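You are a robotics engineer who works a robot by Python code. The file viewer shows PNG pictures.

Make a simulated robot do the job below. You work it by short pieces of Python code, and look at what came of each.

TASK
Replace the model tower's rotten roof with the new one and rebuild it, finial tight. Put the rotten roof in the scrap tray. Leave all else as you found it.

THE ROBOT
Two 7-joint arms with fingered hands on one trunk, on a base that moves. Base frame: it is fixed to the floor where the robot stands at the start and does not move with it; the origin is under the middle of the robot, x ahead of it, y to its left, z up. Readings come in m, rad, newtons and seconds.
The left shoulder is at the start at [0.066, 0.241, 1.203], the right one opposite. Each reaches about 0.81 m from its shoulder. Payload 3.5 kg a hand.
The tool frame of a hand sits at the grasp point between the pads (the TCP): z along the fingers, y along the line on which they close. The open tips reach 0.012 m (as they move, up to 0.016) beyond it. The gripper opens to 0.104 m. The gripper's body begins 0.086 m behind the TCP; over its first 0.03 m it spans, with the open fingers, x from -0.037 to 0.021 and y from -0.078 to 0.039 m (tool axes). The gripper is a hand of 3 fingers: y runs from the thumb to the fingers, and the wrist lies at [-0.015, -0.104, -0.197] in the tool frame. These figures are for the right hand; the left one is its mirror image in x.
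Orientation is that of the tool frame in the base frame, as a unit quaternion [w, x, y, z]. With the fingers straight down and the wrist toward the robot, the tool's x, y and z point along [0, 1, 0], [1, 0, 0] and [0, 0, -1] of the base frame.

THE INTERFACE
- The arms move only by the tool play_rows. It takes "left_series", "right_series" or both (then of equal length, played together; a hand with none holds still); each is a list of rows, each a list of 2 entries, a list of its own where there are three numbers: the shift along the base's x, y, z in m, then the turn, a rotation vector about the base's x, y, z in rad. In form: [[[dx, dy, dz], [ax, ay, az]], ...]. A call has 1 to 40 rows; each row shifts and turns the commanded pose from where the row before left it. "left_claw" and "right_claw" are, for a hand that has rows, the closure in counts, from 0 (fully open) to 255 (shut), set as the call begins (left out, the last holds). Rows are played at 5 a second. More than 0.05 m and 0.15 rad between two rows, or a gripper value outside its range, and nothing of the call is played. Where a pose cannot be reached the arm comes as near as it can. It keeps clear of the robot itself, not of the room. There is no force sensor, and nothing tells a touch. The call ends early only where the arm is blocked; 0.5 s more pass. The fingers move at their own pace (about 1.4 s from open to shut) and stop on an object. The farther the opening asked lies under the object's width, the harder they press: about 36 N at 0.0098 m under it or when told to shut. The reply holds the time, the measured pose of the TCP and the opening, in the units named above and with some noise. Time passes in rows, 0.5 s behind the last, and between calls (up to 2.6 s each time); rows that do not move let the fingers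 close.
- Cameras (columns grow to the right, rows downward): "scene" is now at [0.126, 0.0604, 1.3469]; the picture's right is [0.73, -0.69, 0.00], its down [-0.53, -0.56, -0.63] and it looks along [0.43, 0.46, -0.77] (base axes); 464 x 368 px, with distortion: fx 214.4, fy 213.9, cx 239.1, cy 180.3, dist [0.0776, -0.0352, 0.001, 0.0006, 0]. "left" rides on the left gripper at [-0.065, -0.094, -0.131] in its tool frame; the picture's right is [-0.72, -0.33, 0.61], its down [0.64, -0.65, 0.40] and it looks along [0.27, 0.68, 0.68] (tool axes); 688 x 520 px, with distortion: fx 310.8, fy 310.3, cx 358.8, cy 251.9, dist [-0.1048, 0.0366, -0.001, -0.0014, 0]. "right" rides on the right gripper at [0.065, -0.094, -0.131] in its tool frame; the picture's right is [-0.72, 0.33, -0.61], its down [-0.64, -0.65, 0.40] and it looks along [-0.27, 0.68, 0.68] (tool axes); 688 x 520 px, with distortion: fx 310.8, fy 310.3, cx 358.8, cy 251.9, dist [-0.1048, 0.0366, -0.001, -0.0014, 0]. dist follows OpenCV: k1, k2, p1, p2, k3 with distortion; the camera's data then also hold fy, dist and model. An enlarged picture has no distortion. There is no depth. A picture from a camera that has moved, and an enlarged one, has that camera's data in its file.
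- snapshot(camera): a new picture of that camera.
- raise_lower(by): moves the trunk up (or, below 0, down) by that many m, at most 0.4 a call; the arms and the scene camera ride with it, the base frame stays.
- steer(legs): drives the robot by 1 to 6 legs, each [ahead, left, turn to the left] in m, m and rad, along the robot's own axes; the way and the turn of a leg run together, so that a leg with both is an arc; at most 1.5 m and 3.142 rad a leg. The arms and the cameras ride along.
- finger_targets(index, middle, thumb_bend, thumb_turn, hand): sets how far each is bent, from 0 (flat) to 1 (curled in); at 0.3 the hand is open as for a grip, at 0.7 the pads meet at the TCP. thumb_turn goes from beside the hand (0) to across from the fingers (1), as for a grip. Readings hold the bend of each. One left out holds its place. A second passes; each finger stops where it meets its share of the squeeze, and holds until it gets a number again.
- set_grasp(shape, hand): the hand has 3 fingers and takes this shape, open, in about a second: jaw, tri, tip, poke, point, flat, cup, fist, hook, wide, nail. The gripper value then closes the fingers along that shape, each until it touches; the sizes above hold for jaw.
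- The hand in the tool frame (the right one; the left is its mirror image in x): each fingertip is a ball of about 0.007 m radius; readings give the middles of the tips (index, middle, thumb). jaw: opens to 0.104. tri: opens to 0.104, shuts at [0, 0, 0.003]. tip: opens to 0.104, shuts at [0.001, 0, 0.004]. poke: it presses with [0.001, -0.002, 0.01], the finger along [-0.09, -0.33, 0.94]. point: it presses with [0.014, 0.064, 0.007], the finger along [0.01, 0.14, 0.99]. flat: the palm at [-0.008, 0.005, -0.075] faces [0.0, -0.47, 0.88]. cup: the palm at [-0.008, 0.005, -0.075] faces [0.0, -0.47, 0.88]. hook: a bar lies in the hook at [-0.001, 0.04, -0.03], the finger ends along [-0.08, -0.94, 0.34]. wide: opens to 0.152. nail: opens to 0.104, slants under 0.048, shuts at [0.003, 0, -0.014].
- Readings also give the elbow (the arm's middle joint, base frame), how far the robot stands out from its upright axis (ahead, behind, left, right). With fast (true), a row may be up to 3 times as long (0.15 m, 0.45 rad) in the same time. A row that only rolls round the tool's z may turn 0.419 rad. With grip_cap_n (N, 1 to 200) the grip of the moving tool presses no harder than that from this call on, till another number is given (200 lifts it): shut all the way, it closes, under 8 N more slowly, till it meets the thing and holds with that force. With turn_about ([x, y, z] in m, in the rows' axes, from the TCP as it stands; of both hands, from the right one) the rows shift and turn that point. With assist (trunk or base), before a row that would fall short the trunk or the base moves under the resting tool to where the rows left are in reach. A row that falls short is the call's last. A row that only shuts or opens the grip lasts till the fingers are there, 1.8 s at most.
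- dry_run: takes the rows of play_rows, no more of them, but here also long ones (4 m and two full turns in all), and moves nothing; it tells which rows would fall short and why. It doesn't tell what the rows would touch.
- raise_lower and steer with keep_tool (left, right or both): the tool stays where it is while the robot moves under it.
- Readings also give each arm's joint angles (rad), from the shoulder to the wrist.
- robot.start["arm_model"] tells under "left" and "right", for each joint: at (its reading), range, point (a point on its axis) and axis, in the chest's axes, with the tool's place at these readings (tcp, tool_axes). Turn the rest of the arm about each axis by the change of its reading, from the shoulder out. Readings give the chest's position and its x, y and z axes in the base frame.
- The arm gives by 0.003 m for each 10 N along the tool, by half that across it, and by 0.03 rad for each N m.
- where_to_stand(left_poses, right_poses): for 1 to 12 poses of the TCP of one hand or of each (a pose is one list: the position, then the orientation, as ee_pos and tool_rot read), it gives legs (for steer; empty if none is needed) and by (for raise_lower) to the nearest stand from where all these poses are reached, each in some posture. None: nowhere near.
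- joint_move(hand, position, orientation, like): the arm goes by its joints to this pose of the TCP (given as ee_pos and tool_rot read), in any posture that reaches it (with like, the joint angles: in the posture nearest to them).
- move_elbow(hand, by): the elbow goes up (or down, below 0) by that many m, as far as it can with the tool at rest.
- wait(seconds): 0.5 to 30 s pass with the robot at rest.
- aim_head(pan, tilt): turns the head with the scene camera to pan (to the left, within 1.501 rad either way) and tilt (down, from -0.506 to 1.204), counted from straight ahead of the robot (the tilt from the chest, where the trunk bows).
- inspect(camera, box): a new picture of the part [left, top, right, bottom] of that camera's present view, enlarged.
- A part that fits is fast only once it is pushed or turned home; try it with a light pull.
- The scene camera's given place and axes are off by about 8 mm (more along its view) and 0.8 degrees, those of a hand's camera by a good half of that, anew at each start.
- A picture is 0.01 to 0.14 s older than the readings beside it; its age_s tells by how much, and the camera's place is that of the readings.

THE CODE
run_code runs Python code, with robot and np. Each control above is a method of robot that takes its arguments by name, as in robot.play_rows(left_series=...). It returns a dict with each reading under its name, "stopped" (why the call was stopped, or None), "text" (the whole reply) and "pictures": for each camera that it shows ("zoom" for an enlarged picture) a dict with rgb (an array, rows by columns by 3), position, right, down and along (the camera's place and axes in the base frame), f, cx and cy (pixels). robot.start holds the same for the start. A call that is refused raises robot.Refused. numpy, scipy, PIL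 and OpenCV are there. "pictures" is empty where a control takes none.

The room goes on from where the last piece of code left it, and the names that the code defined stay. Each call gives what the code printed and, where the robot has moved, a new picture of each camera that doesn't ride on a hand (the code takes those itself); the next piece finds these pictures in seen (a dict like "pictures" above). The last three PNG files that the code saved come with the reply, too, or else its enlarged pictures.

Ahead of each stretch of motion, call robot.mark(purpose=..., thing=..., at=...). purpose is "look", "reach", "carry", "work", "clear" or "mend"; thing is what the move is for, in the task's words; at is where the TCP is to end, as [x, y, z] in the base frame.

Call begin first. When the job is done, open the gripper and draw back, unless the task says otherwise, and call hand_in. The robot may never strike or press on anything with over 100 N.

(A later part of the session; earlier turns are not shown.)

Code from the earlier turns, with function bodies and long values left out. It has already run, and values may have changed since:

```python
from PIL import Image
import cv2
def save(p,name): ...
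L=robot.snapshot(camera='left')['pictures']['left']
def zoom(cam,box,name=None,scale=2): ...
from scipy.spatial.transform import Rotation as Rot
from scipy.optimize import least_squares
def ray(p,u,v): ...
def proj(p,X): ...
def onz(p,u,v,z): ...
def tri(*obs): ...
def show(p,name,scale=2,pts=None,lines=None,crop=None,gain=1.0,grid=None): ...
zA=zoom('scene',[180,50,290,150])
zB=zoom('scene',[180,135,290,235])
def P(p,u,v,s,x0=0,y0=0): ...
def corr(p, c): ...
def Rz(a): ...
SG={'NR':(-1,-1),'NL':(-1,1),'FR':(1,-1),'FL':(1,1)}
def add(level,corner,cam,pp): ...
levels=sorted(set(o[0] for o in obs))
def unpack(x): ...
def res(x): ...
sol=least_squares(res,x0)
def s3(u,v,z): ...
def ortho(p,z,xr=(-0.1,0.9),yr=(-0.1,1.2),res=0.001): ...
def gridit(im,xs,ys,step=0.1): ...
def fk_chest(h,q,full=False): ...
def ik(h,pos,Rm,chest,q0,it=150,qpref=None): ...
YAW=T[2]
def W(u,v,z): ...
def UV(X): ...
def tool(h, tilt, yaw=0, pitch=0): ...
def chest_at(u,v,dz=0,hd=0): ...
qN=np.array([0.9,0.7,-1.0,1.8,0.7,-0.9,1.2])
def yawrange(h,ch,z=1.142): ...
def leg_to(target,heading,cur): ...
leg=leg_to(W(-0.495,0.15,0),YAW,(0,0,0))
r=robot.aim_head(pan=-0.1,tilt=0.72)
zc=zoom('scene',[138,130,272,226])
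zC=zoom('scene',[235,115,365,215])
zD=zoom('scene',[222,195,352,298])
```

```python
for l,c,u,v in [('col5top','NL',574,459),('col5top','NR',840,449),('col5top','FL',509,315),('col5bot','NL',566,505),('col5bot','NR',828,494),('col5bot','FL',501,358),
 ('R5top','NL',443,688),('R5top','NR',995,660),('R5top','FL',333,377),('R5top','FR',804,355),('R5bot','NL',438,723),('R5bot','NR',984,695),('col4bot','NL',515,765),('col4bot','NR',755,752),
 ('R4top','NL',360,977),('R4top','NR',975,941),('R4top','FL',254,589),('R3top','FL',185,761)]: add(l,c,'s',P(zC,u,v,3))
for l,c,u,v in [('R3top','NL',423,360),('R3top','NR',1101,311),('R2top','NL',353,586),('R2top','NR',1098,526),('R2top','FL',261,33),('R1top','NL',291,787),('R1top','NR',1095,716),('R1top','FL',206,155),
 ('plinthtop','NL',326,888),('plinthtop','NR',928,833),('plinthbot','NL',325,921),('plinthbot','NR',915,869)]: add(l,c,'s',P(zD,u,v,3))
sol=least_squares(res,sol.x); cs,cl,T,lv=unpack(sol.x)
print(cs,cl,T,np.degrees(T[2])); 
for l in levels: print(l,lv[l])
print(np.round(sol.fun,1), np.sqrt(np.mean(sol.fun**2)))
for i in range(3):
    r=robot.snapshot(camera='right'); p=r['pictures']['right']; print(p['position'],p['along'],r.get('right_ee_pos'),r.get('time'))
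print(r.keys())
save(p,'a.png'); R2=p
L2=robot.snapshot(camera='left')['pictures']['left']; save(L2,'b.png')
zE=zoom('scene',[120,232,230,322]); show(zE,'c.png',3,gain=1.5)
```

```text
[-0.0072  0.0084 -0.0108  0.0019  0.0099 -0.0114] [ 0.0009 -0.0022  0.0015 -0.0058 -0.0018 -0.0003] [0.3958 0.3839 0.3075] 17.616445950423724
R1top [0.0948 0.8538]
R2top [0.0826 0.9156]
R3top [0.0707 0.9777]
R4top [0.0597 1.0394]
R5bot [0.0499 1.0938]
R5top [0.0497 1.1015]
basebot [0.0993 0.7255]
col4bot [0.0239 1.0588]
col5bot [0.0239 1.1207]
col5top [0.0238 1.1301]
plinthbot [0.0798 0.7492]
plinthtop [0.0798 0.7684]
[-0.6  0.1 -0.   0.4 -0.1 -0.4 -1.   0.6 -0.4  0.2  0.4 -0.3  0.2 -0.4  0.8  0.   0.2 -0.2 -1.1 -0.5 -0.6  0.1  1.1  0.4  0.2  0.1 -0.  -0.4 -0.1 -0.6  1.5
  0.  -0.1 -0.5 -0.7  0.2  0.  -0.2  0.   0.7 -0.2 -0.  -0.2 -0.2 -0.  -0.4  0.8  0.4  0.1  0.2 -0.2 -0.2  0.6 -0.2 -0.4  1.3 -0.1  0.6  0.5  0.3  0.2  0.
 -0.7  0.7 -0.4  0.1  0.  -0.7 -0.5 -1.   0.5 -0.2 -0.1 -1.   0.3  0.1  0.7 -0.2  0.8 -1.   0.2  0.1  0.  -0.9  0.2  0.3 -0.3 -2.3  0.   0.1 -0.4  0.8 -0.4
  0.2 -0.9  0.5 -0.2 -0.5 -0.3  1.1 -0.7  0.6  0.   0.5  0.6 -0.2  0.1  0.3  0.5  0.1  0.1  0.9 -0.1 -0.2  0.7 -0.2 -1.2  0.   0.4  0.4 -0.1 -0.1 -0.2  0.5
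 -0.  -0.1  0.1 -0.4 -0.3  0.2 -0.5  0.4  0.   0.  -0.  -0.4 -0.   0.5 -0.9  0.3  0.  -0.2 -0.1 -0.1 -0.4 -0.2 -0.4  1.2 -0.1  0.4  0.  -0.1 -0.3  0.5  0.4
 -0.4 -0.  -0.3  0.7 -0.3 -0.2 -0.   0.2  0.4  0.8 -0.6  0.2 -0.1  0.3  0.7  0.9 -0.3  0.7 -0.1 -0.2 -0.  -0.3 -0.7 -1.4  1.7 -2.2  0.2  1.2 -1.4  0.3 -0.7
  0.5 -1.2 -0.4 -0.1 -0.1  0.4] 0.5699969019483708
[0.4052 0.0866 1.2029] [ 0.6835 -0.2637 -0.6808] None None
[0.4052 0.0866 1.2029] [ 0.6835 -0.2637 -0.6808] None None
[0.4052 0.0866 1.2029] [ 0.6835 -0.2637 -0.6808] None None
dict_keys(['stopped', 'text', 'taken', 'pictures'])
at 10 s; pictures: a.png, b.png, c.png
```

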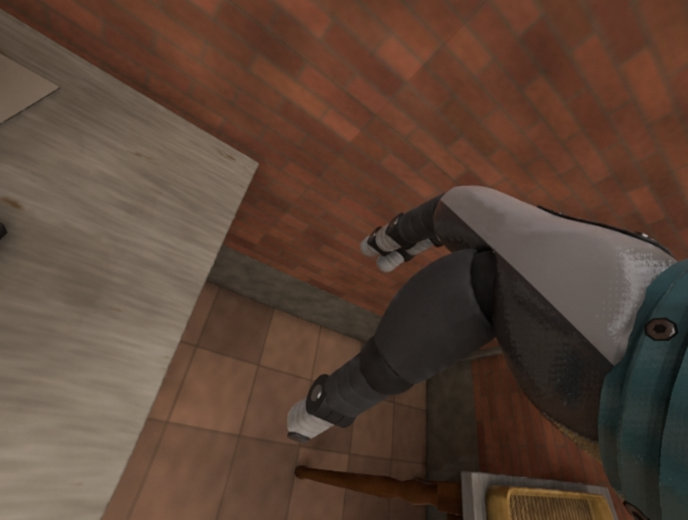

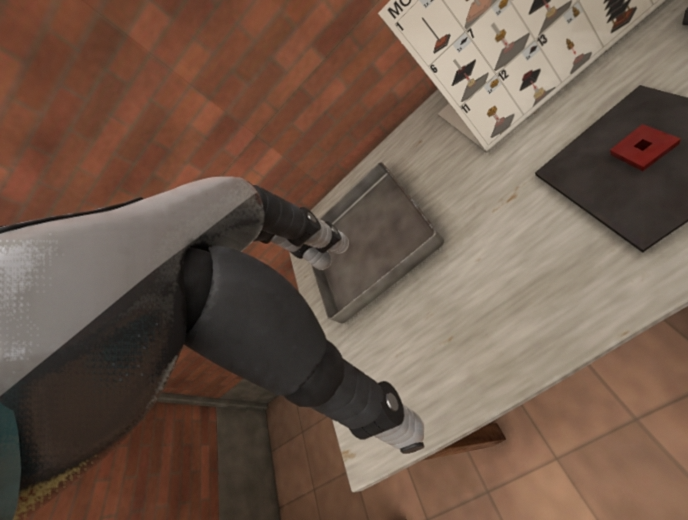

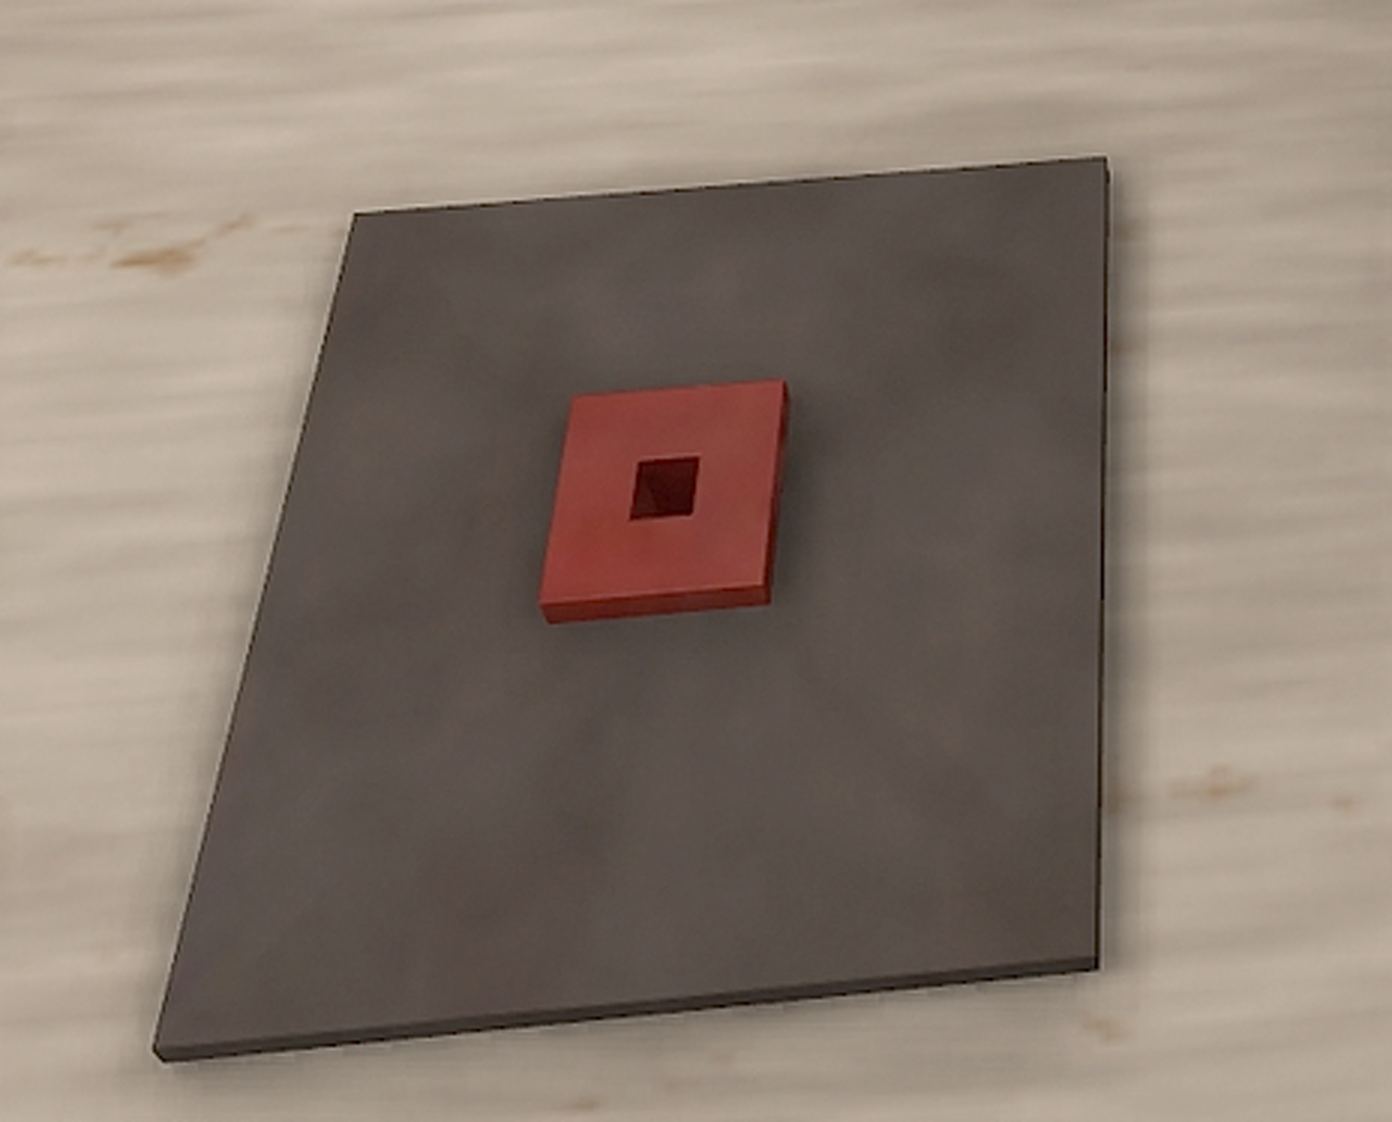

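```python
from scipy.spatial.transform import Slerp
YAW=T[2]; RT=Rz(YAW); T0=np.array([T[0],T[1],0]); ZT=0.7255
def q2R(q): return Rot.from_quat([q[1],q[2],q[3],q[0]]).as_matrix()
def R2q(R): x,y,z,w=Rot.from_matrix(R).as_quat(); return [float(w),float(x),float(y),float(z)]
CMD={'left':(np.array([0.0468,0.9182,1.051]),q2R([0,0.59,0.808,0])),'right':(np.array([0.4992,0.0227,1.0721]),q2R([-0.001,0.705,0.709,0.001]))}
def plan(start,wps,v=0.035,w=0.11,blend=0.04,n=None,ease=True):
    # smooth path through waypoints [(pos,R)], returns list of poses (without start)
    ps=[start]+list(wps); segs=[]
    for a,b in zip(ps[:-1],ps[1:]):
        segs.append(max(np.linalg.norm(b[0]-a[0])/v,Rot.from_matrix(b[1]@a[1].T).magnitude()/w,1e-6))
    s=np.r_[0,np.cumsum(segs)]; sl=Slerp(s,Rot.from_matrix([p[1] for p in ps])); Pp=np.array([p[0] for p in ps])
    def at(t):
        t=np.clip(t,0,s[-1]); p=np.array([np.interp(t,s,Pp[:,i]) for i in range(3)])
        for k in range(1,len(ps)-1):
            b=min(blend/v,segs[k-1]/2,segs[k]/2)
            if abs(t-s[k])<b:
                A=Pp[k]+(Pp[k-1]-Pp[k])*b/segs[k-1]; B=Pp[k]+(Pp[k+1]-Pp[k])*b/segs[k]; x=(t-s[k]+b)/(2*b)
                p=(1-x)**2*A+2*x*(1-x)*Pp[k]+x*x*B
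        return p,sl(t).as_matrix()
    N=n or int(np.ceil(s[-1]+(2 if ease and s[-1]>1.5 else 0)))
    N=max(N,1); wt=np.ones(N)
    if ease and N>=4:
        wt[0]=wt[-1]=0.3; wt[1]=wt[-2]=0.7
    ts=np.cumsum(wt)/wt.sum()*s[-1]
    return [at(t) for t in ts]
def rows(start,poses):
    out=[];a=start
    for b in poses:
        out.append([[float(x) for x in b[0]-a[0]],[float(x) for x in Rot.from_matrix(b[1]@a[1].T).as_rotvec()]]); a=b
    return out
LAST={}
def report(r,hs=('left','right')):
    if r['stopped']: print('STOPPED',r['stopped'])
    for h in hs:
        p=np.array(r[h+'_ee_pos']); R=q2R(r[h+'_tool_rot'])
        print(h,'uvz',UV(p),'err mm',np.round(1000*RT.T@(p-CMD[h][0]),1),'rot err deg',np.round(np.degrees(RT.T@Rot.from_matrix(R@CMD[h][1].T).as_rotvec()),2),'w',r[h+'_grip_width'],'q',r[h+'_joint angles'])
def play(left=None,right=None,quiet=False,**kw):
    ps={'left':left,'right':right}; ps={k:list(v) for k,v in ps.items() if v is not None}
    N=max(len(v) for v in ps.values())
    for h in ps: ps[h]+= [ps[h][-1]]*(N-len(ps[h]))
    for i in range(0,N,40):
        a={h+'_series':rows(CMD[h],ps[h][i:i+40]) for h in ps}
        r=robot.play_rows(**a,**kw)
        for h in ps: CMD[h]=ps[h][i:i+40][-1]
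        LAST['r']=r
        if r['stopped']: print(r['text']); break
    if not quiet: report(r,ps.keys())
    return r
def dry(h,wps,start=None):
    r=robot.dry_run(**{h+'_series':rows(start or CMD[h],wps)}); print(r['text']); return r
def mark(purpose,thing,p): robot.mark(purpose=purpose,thing=thing,at=[float(x) for x in p])
for y0,y1 in [(-75,120),(-90,135)]:
    wps=[(W(0,-0.15,1.22),tool('right',0,-50)),(W(0,0,1.22),tool('right',0,y0)),(W(0,0,1.148),tool('right',0,y0))]+[(W(0,0,1.148),tool('right',0,y)) for y in range(y0+15,y1+1,15)]
    dry('right',wps)
```

```text
every row is in reach
right fingertips at the last pose, as now bent (base frame): [[0.349, 0.419, 1.145], [0.359, 0.432, 1.144], [0.439, 0.344, 1.147]]
every row is in reach
right fingertips at the last pose, as now bent (base frame): [[0.341, 0.405, 1.145], [0.348, 0.421, 1.144], [0.448, 0.357, 1.147]]
at 10 s; pictures: scene
```

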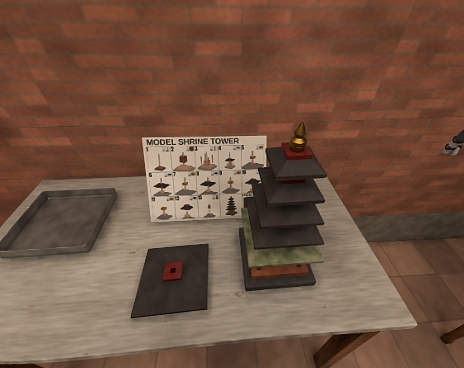

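```python
mark('reach','finial',W(0,0,1.148))
ps=plan(CMD['right'],[(W(0,-0.13,1.225),tool('right',0,-65)),(W(0,0,1.205),tool('right',0,-90))],blend=0.06)
r=play(right=ps,right_claw=100)
print(r['right_fingertips'],r['right_bend'],r['chest position'],r['pictures'].keys())
R3=robot.snapshot(camera='right')['pictures']['right']; show(R3,'a.png',2,gain=1.5)
```

```text
right uvz [0.0003 0.0003 1.2056] err mm [0.3 0.3 0.6] rot err deg [ 0.02  0.11 -0.01] w 0.0628 q [2.459, 0.127, -2.096, 1.267, 1.983, -1.998, 2.393]
[[0.0055, 0.0382, 0.0042], [-0.0109, 0.0395, 0.0043], [0.0001, -0.0406, 0.0027]] [0.46, 0.46, 0.46, 0.99] [-0.0818, 0.3928, 1.2063] dict_keys([])
at 14 s; pictures: scene, a.png
```

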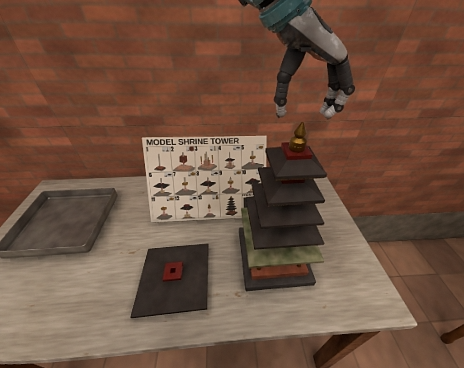

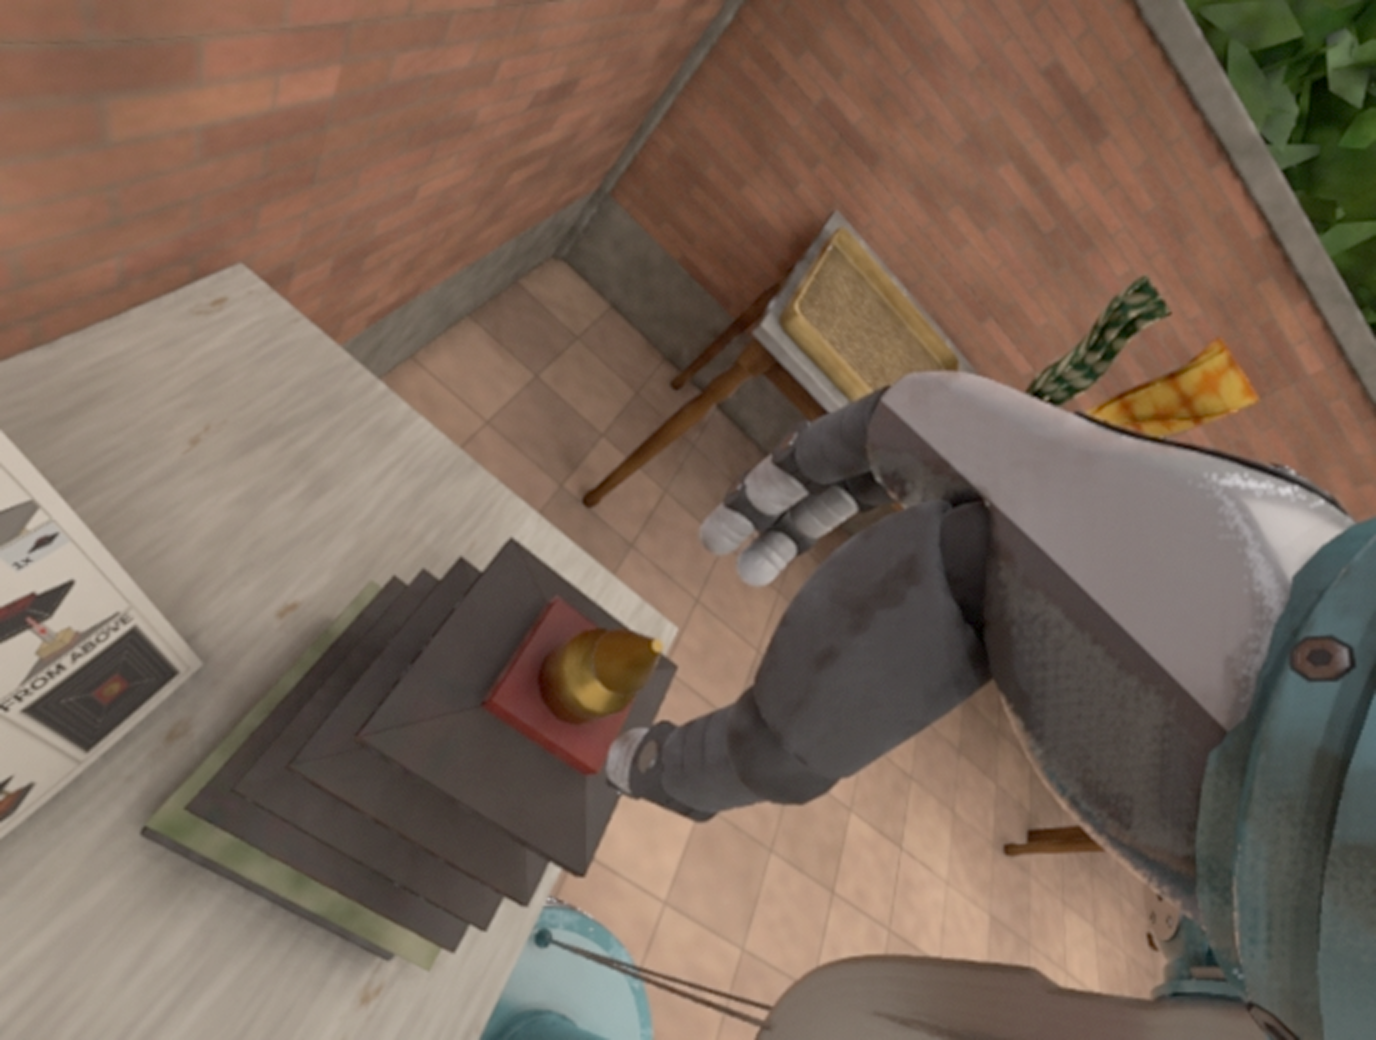

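```python
from scipy.ndimage import map_coordinates, gaussian_filter
from scipy.spatial import ConvexHull
C4=np.array([[-1,-1],[1,-1],[1,1],[-1,1]],float)
def ring(h,z): return np.c_[C4*h,np.full(4,z)]
G=dict(hc=0.024,tc=0.0095,rise=0.0195,te=0.008,hh=0.0065,h1=0.095,h2=0.083,h3=0.071,h4=0.06,h5=0.05,pitch=0.062,hs=0.02,ts=0.024,hp=0.006,hb=0.08,zb=-0.362,tb=0.019)
def ringE(k): return [(4*k+i,4*k+(i+1)%4) for i in range(4)]
def vertE(a,b): return [(4*a+i,4*b+i) for i in range(4)]
def shape(kind,g):
    if kind[0]=='R':
        h=g['h'+kind[1]]; z1=-g['tc']; z2=z1-g['rise']; z3=z2-g['te']
        V=np.r_[ring(g['hc'],0),ring(g['hc'],z1),ring(h,z2),ring(h,z3),ring(g['hh'],0)]
        return V,ringE(0)+ringE(1)+ringE(2)+ringE(3)+ringE(4)+vertE(0,1)+vertE(2,3),[list(range(8)),list(range(4,16))]
    if kind[0]=='S':
        V=np.r_[ring(g['hs'],0),ring(g['hs'],-g['ts']),ring(g['hh'],0)]
        return V,ringE(0)+ringE(1)+ringE(2)+vertE(0,1),[list(range(8))]
    if kind=='post':
        V=np.r_[ring(g['hp'],0),ring(g['hp'],-0.3)]
        return V,ringE(0)+vertE(0,1),[list(range(8))]
    if kind=='plinth':
        V=np.r_[ring(g['hb'],0),ring(g['hb'],-g['tb'])]
        return V,ringE(0)+ringE(1)+vertE(0,1),[list(range(8))]
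    if kind=='fin':
        a=np.arange(12)*np.pi/6; c=np.c_[np.cos(a),np.sin(a)]
        V=np.r_[np.c_[c*0.0185,np.zeros(12)],np.c_[c*0.0185,np.full(12,0.02)],np.c_[c*0.014,np.full(12,0.036)],np.c_[c*0.003,np.full(12,0.058)]]
        return V,[],[list(range(48))]
def blocked(o,X,hulls,eps=0.0004):
    bl=np.zeros(len(X),bool); D=X-o
    for eq in hulls:
        n=eq[:,:3]; d=eq[:,3]+eps; a=n@o+d; b=D@n.T
        with np.errstate(divide='ignore',invalid='ignore'): t=-a/b
        tin=np.where(b<0,t,-np.inf).max(1); tout=np.where(b>0,t,np.inf).min(1)
        bl|=(tin<tout)&(tin<1)&(tout>0)
    return bl
def hulls_of(parts,g):
    H=[]
    for kind,(pos,R) in parts.items():
        V,E,cv=shape(kind,g); Vw=V@R.T+pos
        for c in cv: H.append(ConvexHull(Vw[c]).equations)
    return H
def measure(p,parts,g,use=None,win=4,step=7,mask=None,minG=2.5,extra=[]):
    # p: corrected camera+picture. returns {kind:(i,j,t,q,n)}
    H=hulls_of(parts,g)+extra; out={}
    im=p.get('_f')
    if im is None: im=np.stack([gaussian_filter(np.sqrt(p['rgb'][:,:,c].astype(float)*255),0.7) for c in range(3)],2)
    hh,ww=im.shape[:2]
    for kind,(pos,R) in parts.items():
        if use and kind not in use: continue
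        V,E,cv=shape(kind,g); Vw=V@R.T+pos; I=[];J=[];Tt=[]
        for i,j in E:
            dist=np.linalg.norm((Vw[i]+Vw[j])/2-p['position']); n=int(np.clip(np.linalg.norm(Vw[i]-Vw[j])/dist*p['f']/step,0,60))
            for t in (np.arange(n)+1)/(n+1): I.append(i);J.append(j);Tt.append(t)
        if not I: continue
        I=np.array(I);J=np.array(J);Tt=np.array(Tt)[:,None]; X=Vw[I]*(1-Tt)+Vw[J]*Tt
        q=proj(p,X); q2=proj(p,X+(Vw[J]-Vw[I])*0.01); tg=q2-q; tg/=np.linalg.norm(tg,axis=1)[:,None]+1e-12; nn=np.c_[-tg[:,1],tg[:,0]]
        dep=(X-p['position'])@p['along']; ang=np.linalg.norm(np.cross(X-p['position'],p['along']),axis=1)/np.maximum(dep,1e-6)
        ok=(dep>0.02)&(ang<1.7)&(q[:,0]>win+3)&(q[:,1]>win+3)&(q[:,0]<ww-win-4)&(q[:,1]<hh-win-4)&~blocked(p['position'],X,H)
        if mask is not None: ok&=~mask(p,X,q)
        if not ok.any(): continue
        I,J,Tt,q,tg,nn=I[ok],J[ok],Tt[ok],q[ok],tg[ok],nn[ok]
        ss=np.arange(-win-1,win+1.01,0.5); tt=np.arange(-2,3)
        Pq=q[:,None,None,:]+nn[:,None,None,:]*ss[None,:,None,None]+tg[:,None,None,:]*tt[None,None,:,None]
        prof=np.stack([map_coordinates(im[:,:,c],[Pq[...,1],Pq[...,0]],order=1).mean(2) for c in range(3)],2)
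        gm=np.linalg.norm(prof[:,2:]-prof[:,:-2],axis=2); s2=ss[1:-1]
        pk=(gm[:,1:-1]>=gm[:,2:])&(gm[:,1:-1]>=gm[:,:-2])
        sc=np.where(pk,np.sqrt(gm[:,1:-1])*np.exp(-0.5*(s2[1:-1]/(0.7*win))**2),0); k=sc.argmax(1)+1; ar=np.arange(len(k))
        a,b,c=gm[ar,k-1],gm[ar,k],gm[ar,k+1]; off=s2[k]+0.5*0.5*(a-c)/np.minimum(a-2*b+c,-1e-9)
        good=(sc.max(1)>0)&(b>minG)
        out[kind]=(I[good],J[good],Tt[good],(q+nn*off[:,None])[good],nn[good])
    return out
def edge_res(p,parts,g,m):
    r=[]
    for kind,(I,J,Tt,q,nn) in m.items():
        pos,R=parts[kind]; V=shape(kind,g)[0]@R.T+pos
        if len(I): r.append(((proj(p,V[I]*(1-Tt)+V[J]*Tt)-q)*nn).sum(1))
    return np.concatenate(r) if r else np.zeros(0)
def overlay(p,parts,g,name,scale=2,gain=1.5,m=None,pts=None):
    im=(255*(p['rgb']/255.)**(1/gain)).astype(np.uint8); im=cv2.resize(im,None,fx=scale,fy=scale,interpolation=cv2.INTER_CUBIC); H=hulls_of(parts,g)
    tf=lambda q:(int(((q[0]+.5)*scale-.5)*16),int(((q[1]+.5)*scale-.5)*16))
    for kind,(pos,R) in parts.items():
        V,E,cv=shape(kind,g); Vw=V@R.T+pos
        for i,j in E:
            n=int(np.clip(np.linalg.norm(Vw[i]-Vw[j])/np.linalg.norm(Vw[i]-p['position'])*p['f']*scale/10,3,150))
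            X=np.linspace(Vw[i],Vw[j],n); dep=(X-p['position'])@p['along']; ang=np.linalg.norm(np.cross(X-p['position'],p['along']),axis=1)/np.maximum(dep,1e-6)
            X=X[~blocked(p['position'],X,H)&(dep>0.02)&(ang<1.7)]
            if len(X):
                for q in proj(p,X):
                    if np.abs(q).max()<3000: cv2.circle(im,tf(q),18,(0,255,0),-1,cv2.LINE_AA,4)
    if pts is not None:
        for q in proj(p,pts): cv2.circle(im,tf(q),64,(0,255,255),1,cv2.LINE_AA,4)
    Image.fromarray(im).save(name)
def tower(Tp,g,names):
    R=Rz(Tp[3]); o=np.array(Tp[:3]); d={}
    for n in names:
        if n[0]=='R': dz=-(5-int(n[1]))*g['pitch']
        elif n[0]=='S': dz=-(5-int(n[1]))*g['pitch']+g['ts']
        elif n=='plinth': dz=g['zb']
        elif n=='post': dz=g.get('zp',-0.003)
        else: dz=0
        d[n]=(o+[0,0,dz],R)
    return d
CAL={'scene':cs.copy(),'left':cl.copy(),'right':np.zeros(6)}
TP=np.array([T[0],T[1],1.1301,T[2]])
FULL=['fin','R5','S4','R4','S3','R3','S2','R2','S1','R1','plinth']
# first guess for the right camera from hand-picked corners
pk=[('R5top','FR',513,540),('R5top','FL',360,736),('R5top','NL',584,876),('R5top','NR',676,663),('col5top','FR',557,598),('col5top','FL',485,704),('col5top','NL',592,774),('R4top','FL',292,768),('R4top','NL',528,906),('R2top','FL',187,810),('R2top','NL',454,951),('R1top','FL',144,827),('R1top','NL',429,969),('R1top','FR',371,583)]
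def f(c):
    r=[]
    for l,k,u,v in pk:
        h,z=lv[l]; r+=list(proj(corr(R3,c),W(SG[k][0]*h,SG[k][1]*h,z))[0]-P(R3,u,v,2)[1:])
    return np.r_[r,c[:3]/0.003,c[3:]/0.006]
s_=least_squares(f,np.zeros(6)); print(s_.x,np.round(s_.fun,1)); CAL['right']=s_.x
zR3=zoom('right',[60,255,370,490])
overlay(corr(zR3,CAL['right']),tower(TP,G,FULL),G,'a.png')
zS3=zoom('scene',[255,65,370,170]); overlay(corr(zS3,CAL['scene']),tower(TP,G,FULL),G,'b.png',3,pts=CMD['right'][0]+np.array(r['right_fingertips'])@CMD['right'][1].T)
```

```text
[ 0.004  -0.0033 -0.0099  0.0048  0.0077  0.0041] [-1.3 -0.6 -1.6  1.1 -0.1  0.   0.3  1.9 -0.6  0.3  2.  -1.1  2.1 -0.3 -1.8 -0.4 -0.2 -0.1 -0.5 -0.5  0.6  0.5  1.1 -1.   0.6  0.5  0.1 -0.8  1.3 -1.1 -3.3
  0.8  1.3  0.7]
at 14 s; pictures: a.png, b.png
```

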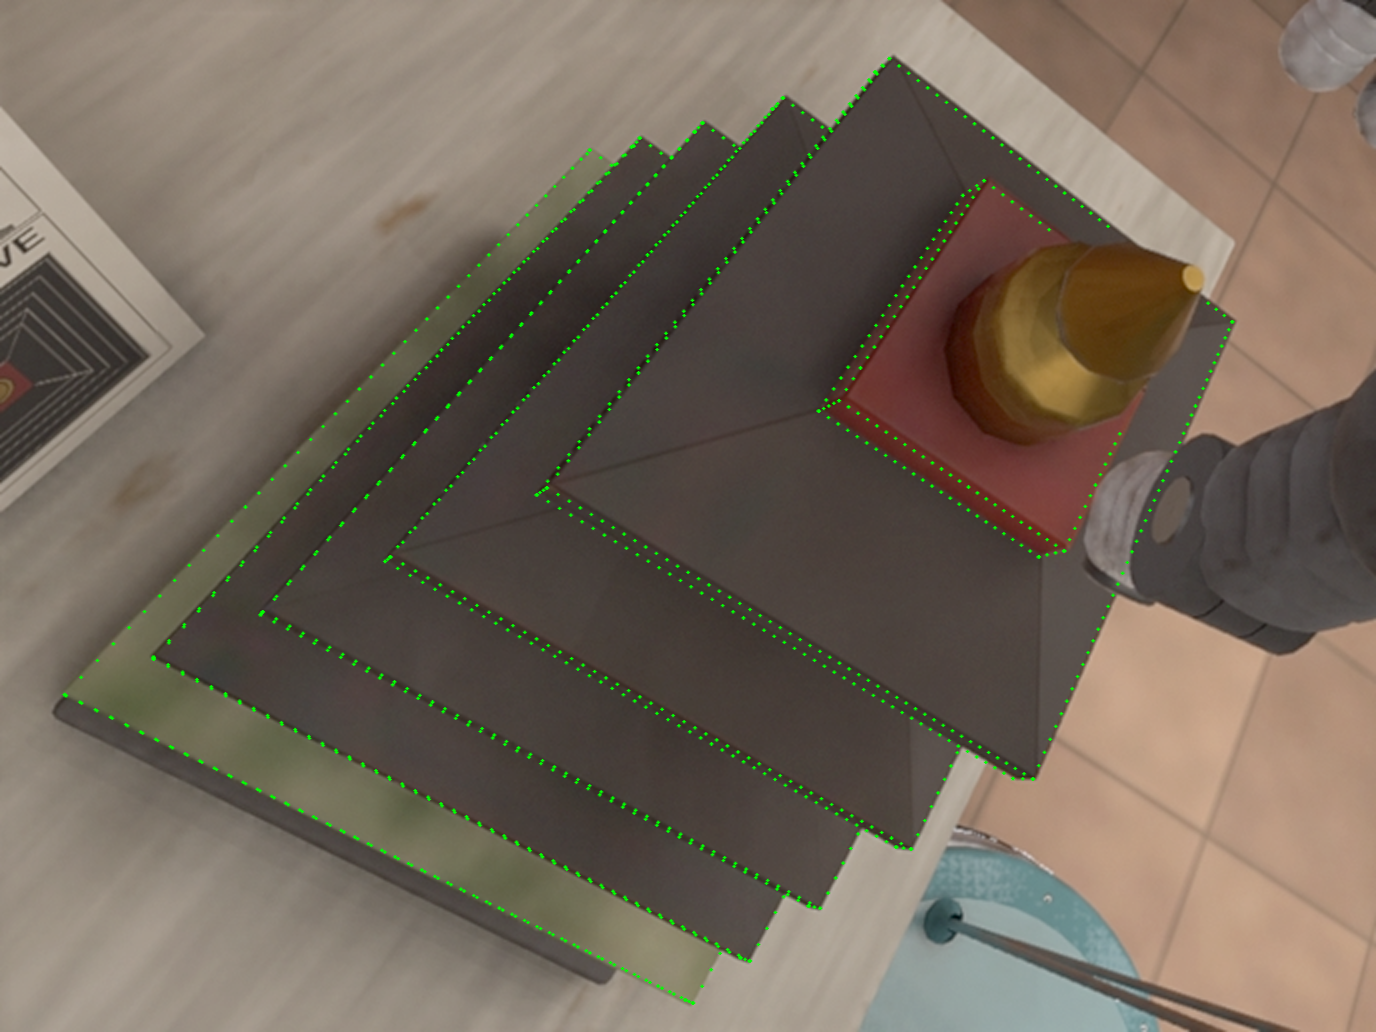

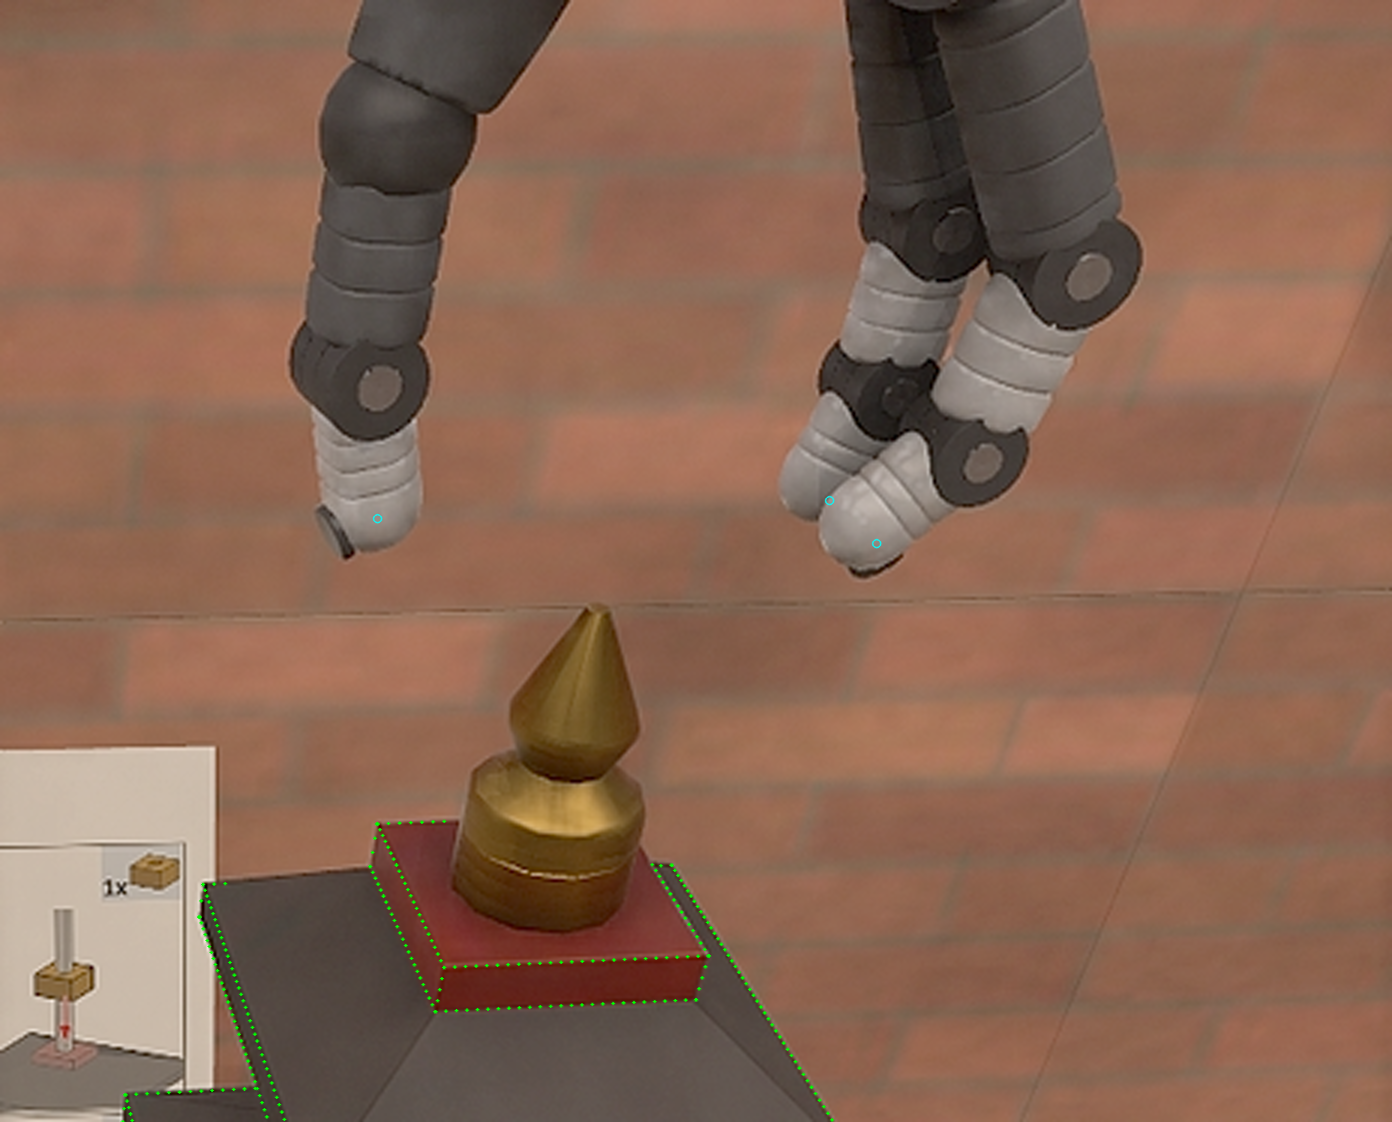

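```python
def handpose(p,h):
    # tool pose from the nominal camera pose in a picture
    s=1 if h=='right' else -1
    M=np.stack([p['right'],p['down'],p['along']],1); U,_,Vt=np.linalg.svd(M); M=U@Vt
    R=M@CAMR[h].T; return np.array(p['position'])-R@CAMP[h],R
# nominal mounts: estimate from the start readings for now
CAMP={};CAMR={}
for h,p,pos,q in [('right',R3,r['right_ee_pos'],r['right_tool_rot']),('left',L,robot.start['left_ee_pos'],robot.start['left_tool_rot'])]:
    Rh=q2R(q); M=np.stack([p['right'],p['down'],p['along']],1); CAMP[h]=Rh.T@(p['position']-np.array(pos)); CAMR[h]=Rh.T@M
    print(h,CAMP[h],CAMR[h].T)
zT=zoom('right',[285,240,425,410]); 
tips3=np.array(r['right_ee_pos'])+np.array(r['right_fingertips'])@q2R(r['right_tool_rot']).T
a=np.linspace(0,2*np.pi,25); 
def circ(p,c,rad=0.007):
    d=c-p['position']; d/=np.linalg.norm(d); e1=np.cross(d,[0.3,0.2,1]); e1/=np.linalg.norm(e1); e2=np.cross(d,e1)
    return c+rad*(np.cos(a_)[:,None]*e1+np.sin(a_)[:,None]*e2)
a_=np.linspace(0,2*np.pi,25)
show(zT,'a.png',2,gain=1.5,pts=tips3,lines=[circ(zT,c) for c in tips3])
print(proj(zT,tips3)*2)
```

```text
right [ 0.0649 -0.0948 -0.1307] [[-0.7205  0.3252 -0.6125]
 [-0.6394 -0.6533  0.4054]
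 [-0.2683  0.6837  0.6786]]
left [-0.0649 -0.0957 -0.13  ] [[-0.7197 -0.3267  0.6127]
 [ 0.6411 -0.6512  0.4059]
 [ 0.2665  0.6849  0.6782]]
[[741.6884 123.862 ]
 [849.995  209.1862]
 [491.1507 828.0361]]
at 14 s; pictures: a.png
```

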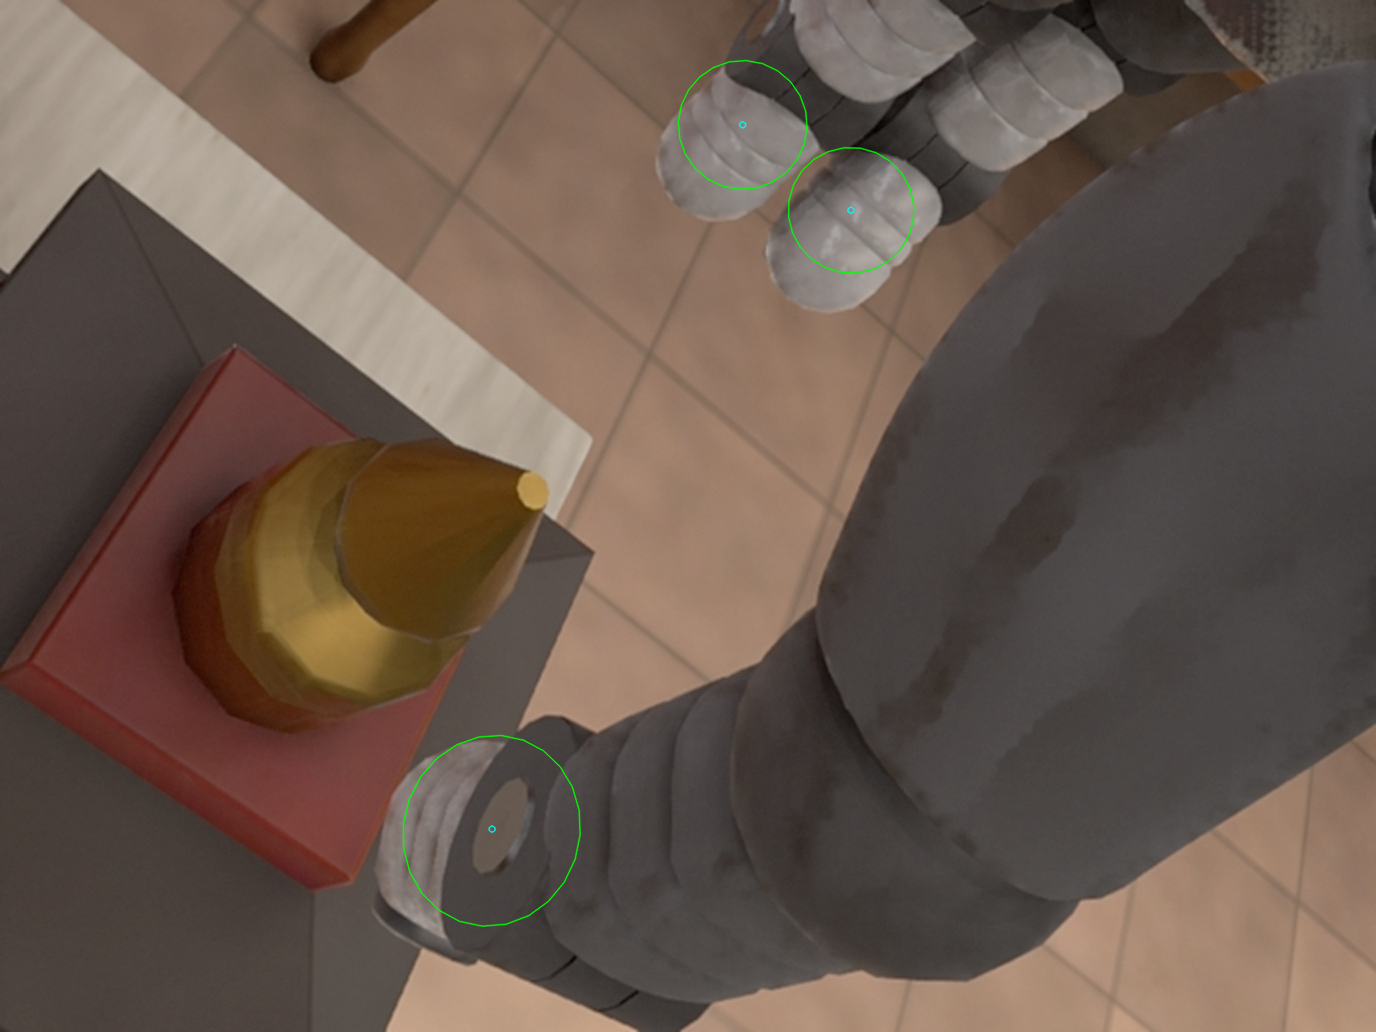

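```python
VIEWS=[dict(p=zA,cam='scene',st='s1',names=FULL),dict(p=zB,cam='scene',st='s1',names=FULL),dict(p=L,cam='left',st='l1',names=FULL),
       dict(p=zC,cam='scene',st='s2',names=FULL),dict(p=zD,cam='scene',st='s2',names=FULL),dict(p=zR3,cam='right',st='r1',names=FULL),dict(p=zT,cam='right',st='r1',names=FULL)]
PTS=[(zT,'right',tips3[0],P(zT,719,160,2)[1:],3),(zT,'right',tips3[1],P(zT,828,250,2)[1:],3),(zT,'right',tips3[2],P(zT,465,835,2)[1:],6),
     (zS3,'scene',tips3[2],P(zS3,371,502,3)[1:],2),(zS3,'scene',tips3[0],P(zS3,820,480,3)[1:],2),(zS3,'scene',tips3[1],P(zS3,862,528,3)[1:],2)]
ST={}
def cal(p,cam,st=None):
    q=corr(p,CAL[cam]+(ST.get(st,0) if st else 0)); return q
def prep(p):
    if '_f' not in p: p['_f']=np.stack([gaussian_filter(np.sqrt(p['rgb'][:,:,c].astype(float)*255),0.7) for c in range(3)],2)
def BA(gk,wins=(5,3,2),views=None,verbose=True):
    global TP
    views=views or VIEWS; cams=['scene','left','right']; sts=sorted(set(v['st'] for v in views))
    for win in wins:
        ms=[]
        for v in views:
            prep(v['p']); ms.append(measure(cal(v['p'],v['cam'],v['st']),tower(TP,G,v['names']),G,use=v.get('use'),win=win,step=10,mask=v.get('mask')))
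        def un(x):
            c={k:x[6*i:6*i+6] for i,k in enumerate(cams)}; tp=x[18:22]; g=dict(G); g.update(zip(gk,x[22:22+len(gk)])); o=22+len(gk)
            return c,tp,g,{s:x[o+6*i:o+6*i+6] for i,s in enumerate(sts)}
        def f(x):
            c,tp,g,st=un(x); R=[]
            for v,m in zip(views,ms):
                e=edge_res(corr(v['p'],c[v['cam']]+st[v['st']]),tower(tp,g,v['names']),g,m)/0.7
                R.append(0.35*np.sign(e)*np.sqrt(np.log1p(e*e)))
            for p,cam,X,uv,sg in PTS: R.append((proj(corr(p,c[cam]),X)[0]-uv)/sg)
            for k in cams:
                s=1 if k=='scene' else 0.55
                R.append(c[k]/(s*np.array([.005,.005,.008,.008,.008,.008])))
            for s in sts: R.append(st[s]/np.array([.0003]*3+[.001]*3))
            R.append([(g[k]-G[k])/0.003 for k in gk])
            return np.concatenate(R)
        x0=np.r_[np.concatenate([CAL[k] for k in cams]),TP,[G[k] for k in gk],np.concatenate([ST.get(s,np.zeros(6)) for s in sts])]
        s=least_squares(f,x0,x_scale=0.001,max_nfev=12,diff_step=None); c,TP,g,st=un(s.x); CAL.update(c); G.update(g); ST.update(st)
    if verbose:
        sd=np.sqrt(np.diag(np.linalg.inv(s.jac.T@s.jac)))
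        print('TP',TP,np.degrees(TP[3]),'sd',sd[18:22]); print(CAL); print({k:round(G[k],5) for k in gk})
        for v,m in zip(views,ms):
            e=edge_res(cal(v['p'],v['cam'],v['st']),tower(TP,G,v['names']),G,m); print(v['st'],len(e),np.round(np.median(np.abs(e)),2),ST[v['st']])
        for p,cam,X,uv,sg in PTS: print(cam,np.round(proj(cal(p,cam),X)[0]-uv,1),end='; ')
import time; t=time.time()
BA(['hc','tc','rise','te','h1','h2','h3','h4','h5','pitch','hb','zb','tb']); print(time.time()-t)
overlay(cal(zT,'right','r1'),tower(TP,G,FULL),G,'a.png',pts=tips3)
```

```text
TP [0.397  0.3824 1.1278 0.3076] 17.623485336899517 sd [0.0005 0.0006 0.0006 0.0025]
{'scene': array([-0.0044,  0.0089, -0.0077,  0.0004,  0.009 , -0.0125]), 'left': array([ 0.0025, -0.0034,  0.0048, -0.0045,  0.0017,  0.0009]), 'right': array([ 0.0012, -0.0026, -0.0052,  0.007 ,  0.007 ,  0.0012])}
{'hc': np.float64(0.02404), 'tc': np.float64(0.0095), 'rise': np.float64(0.019), 'te': np.float64(0.00849), 'h1': np.float64(0.09471), 'h2': np.float64(0.08278), 'h3': np.float64(0.07055), 'h4': np.float64(0.05951), 'h5': np.float64(0.0496), 'pitch': np.float64(0.06176), 'hb': np.float64(0.07968), 'zb': np.float64(-0.36204), 'tb': np.float64(0.01884)}
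s1 268 0.17 [ 0.     -0.     -0.0001  0.0001  0.     -0.0001]
s1 414 0.17 [ 0.     -0.     -0.0001  0.0001  0.     -0.0001]
l1 429 0.26 [ 0.     -0.      0.     -0.0002  0.0001  0.    ]
s2 313 0.25 [-0.0001  0.      0.0001 -0.     -0.0002 -0.0002]
s2 383 0.25 [-0.0001  0.      0.0001 -0.     -0.0002 -0.0002]
r1 561 0.47 [ 0.0001  0.     -0.      0.0002  0.0006  0.0001]
r1 142 0.17 [ 0.0001  0.     -0.      0.0002  0.0006  0.0001]
right [-0.6 -0.2]; right [-2.1 -4. ]; right [3.4 7.6]; scene [-1.9 -0.4]; scene [0.7 1.2]; scene [ 2.4 -0.5]; 17.78086805343628
at 14 s; pictures: a.png
```

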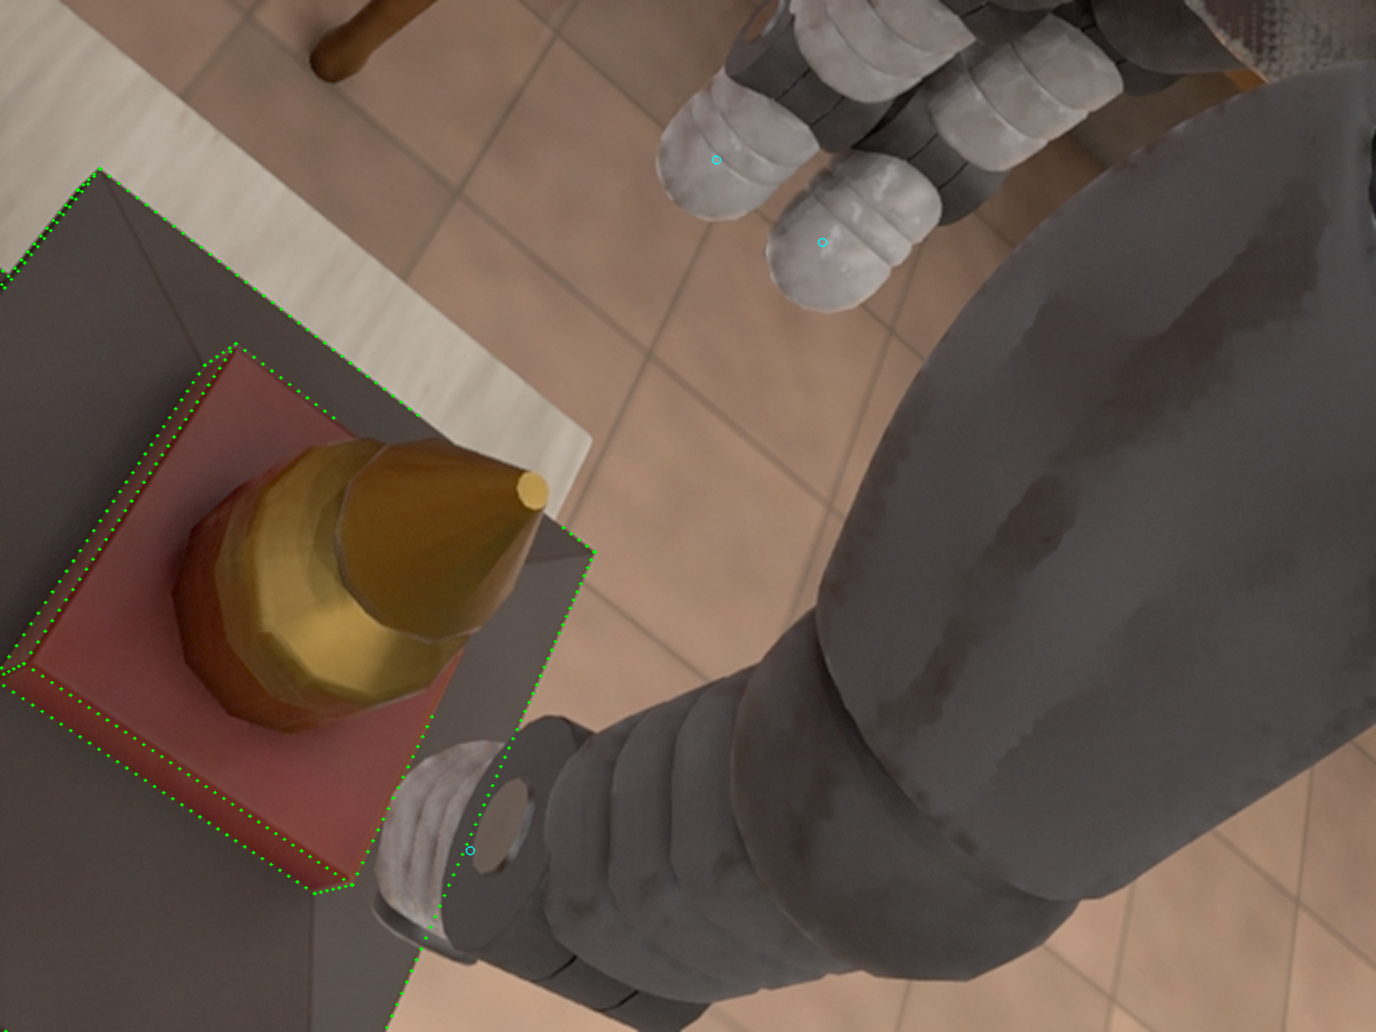

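```python
YAW=TP[3]; RT=Rz(YAW); T0=np.array([TP[0],TP[1],0])
ZF=1.1415
mark('reach','finial',W(0,0,ZF))
r=play(right=plan(CMD['right'],[(W(0,0,ZF),tool('right',0,-90))],v=0.025))
r=play(right=[CMD['right']],right_claw=255,grip_cap_n=30); print(r['right_fingertips'])
zF0=zoom('right',[230,215,450,400]); show(zF0,'a.png',2,gain=1.5)
mark('work','finial',W(0,0,ZF))
r=play(right=plan(CMD['right'],[(W(0,0,ZF),tool('right',0,-75))],w=0.07)); print(r['right_fingertips'])
zF1=zoom('right',[230,215,450,400]); overlay(cal(zF1,'right'),tower(TP,G,FULL),G,'b.png')
zS=zoom('scene',[235,105,365,215]); overlay(cal(zS,'scene'),tower(TP,G,FULL),G,'c.png',3)
```

```text
right uvz [-0.0006 -0.0004  1.1409] err mm [-0.6 -0.4 -0.6] rot err deg [ 0.02  0.11 -0.02] w 0.0628 q [2.382, 0.159, -2.135, 1.41, 1.958, -1.876, 2.515]
right uvz [ 0.0019 -0.0002  1.1399] err mm [ 1.9 -0.2 -1.6] rot err deg [ 0.11 -0.02 -0.02] w 0.0221 q [2.381, 0.161, -2.135, 1.41, 1.958, -1.874, 2.517]
[[0.006, 0.0179, 0.0046], [-0.0104, 0.017, 0.0032], [0.001, -0.0204, 0.0032]]
right uvz [0.0018 0.0002 1.1399] err mm [ 1.8  0.2 -1.6] rot err deg [ 0.35  0.11 -0.36] w 0.0195 q [2.412, 0.232, -2.096, 1.56, 1.845, -1.787, 2.367]
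[[0.0043, 0.0178, 0.0039], [-0.0119, 0.0159, 0.0045], [0.0033, -0.0201, 0.0028]]
at 19 s; pictures: scene, a.png, b.png, c.png
```

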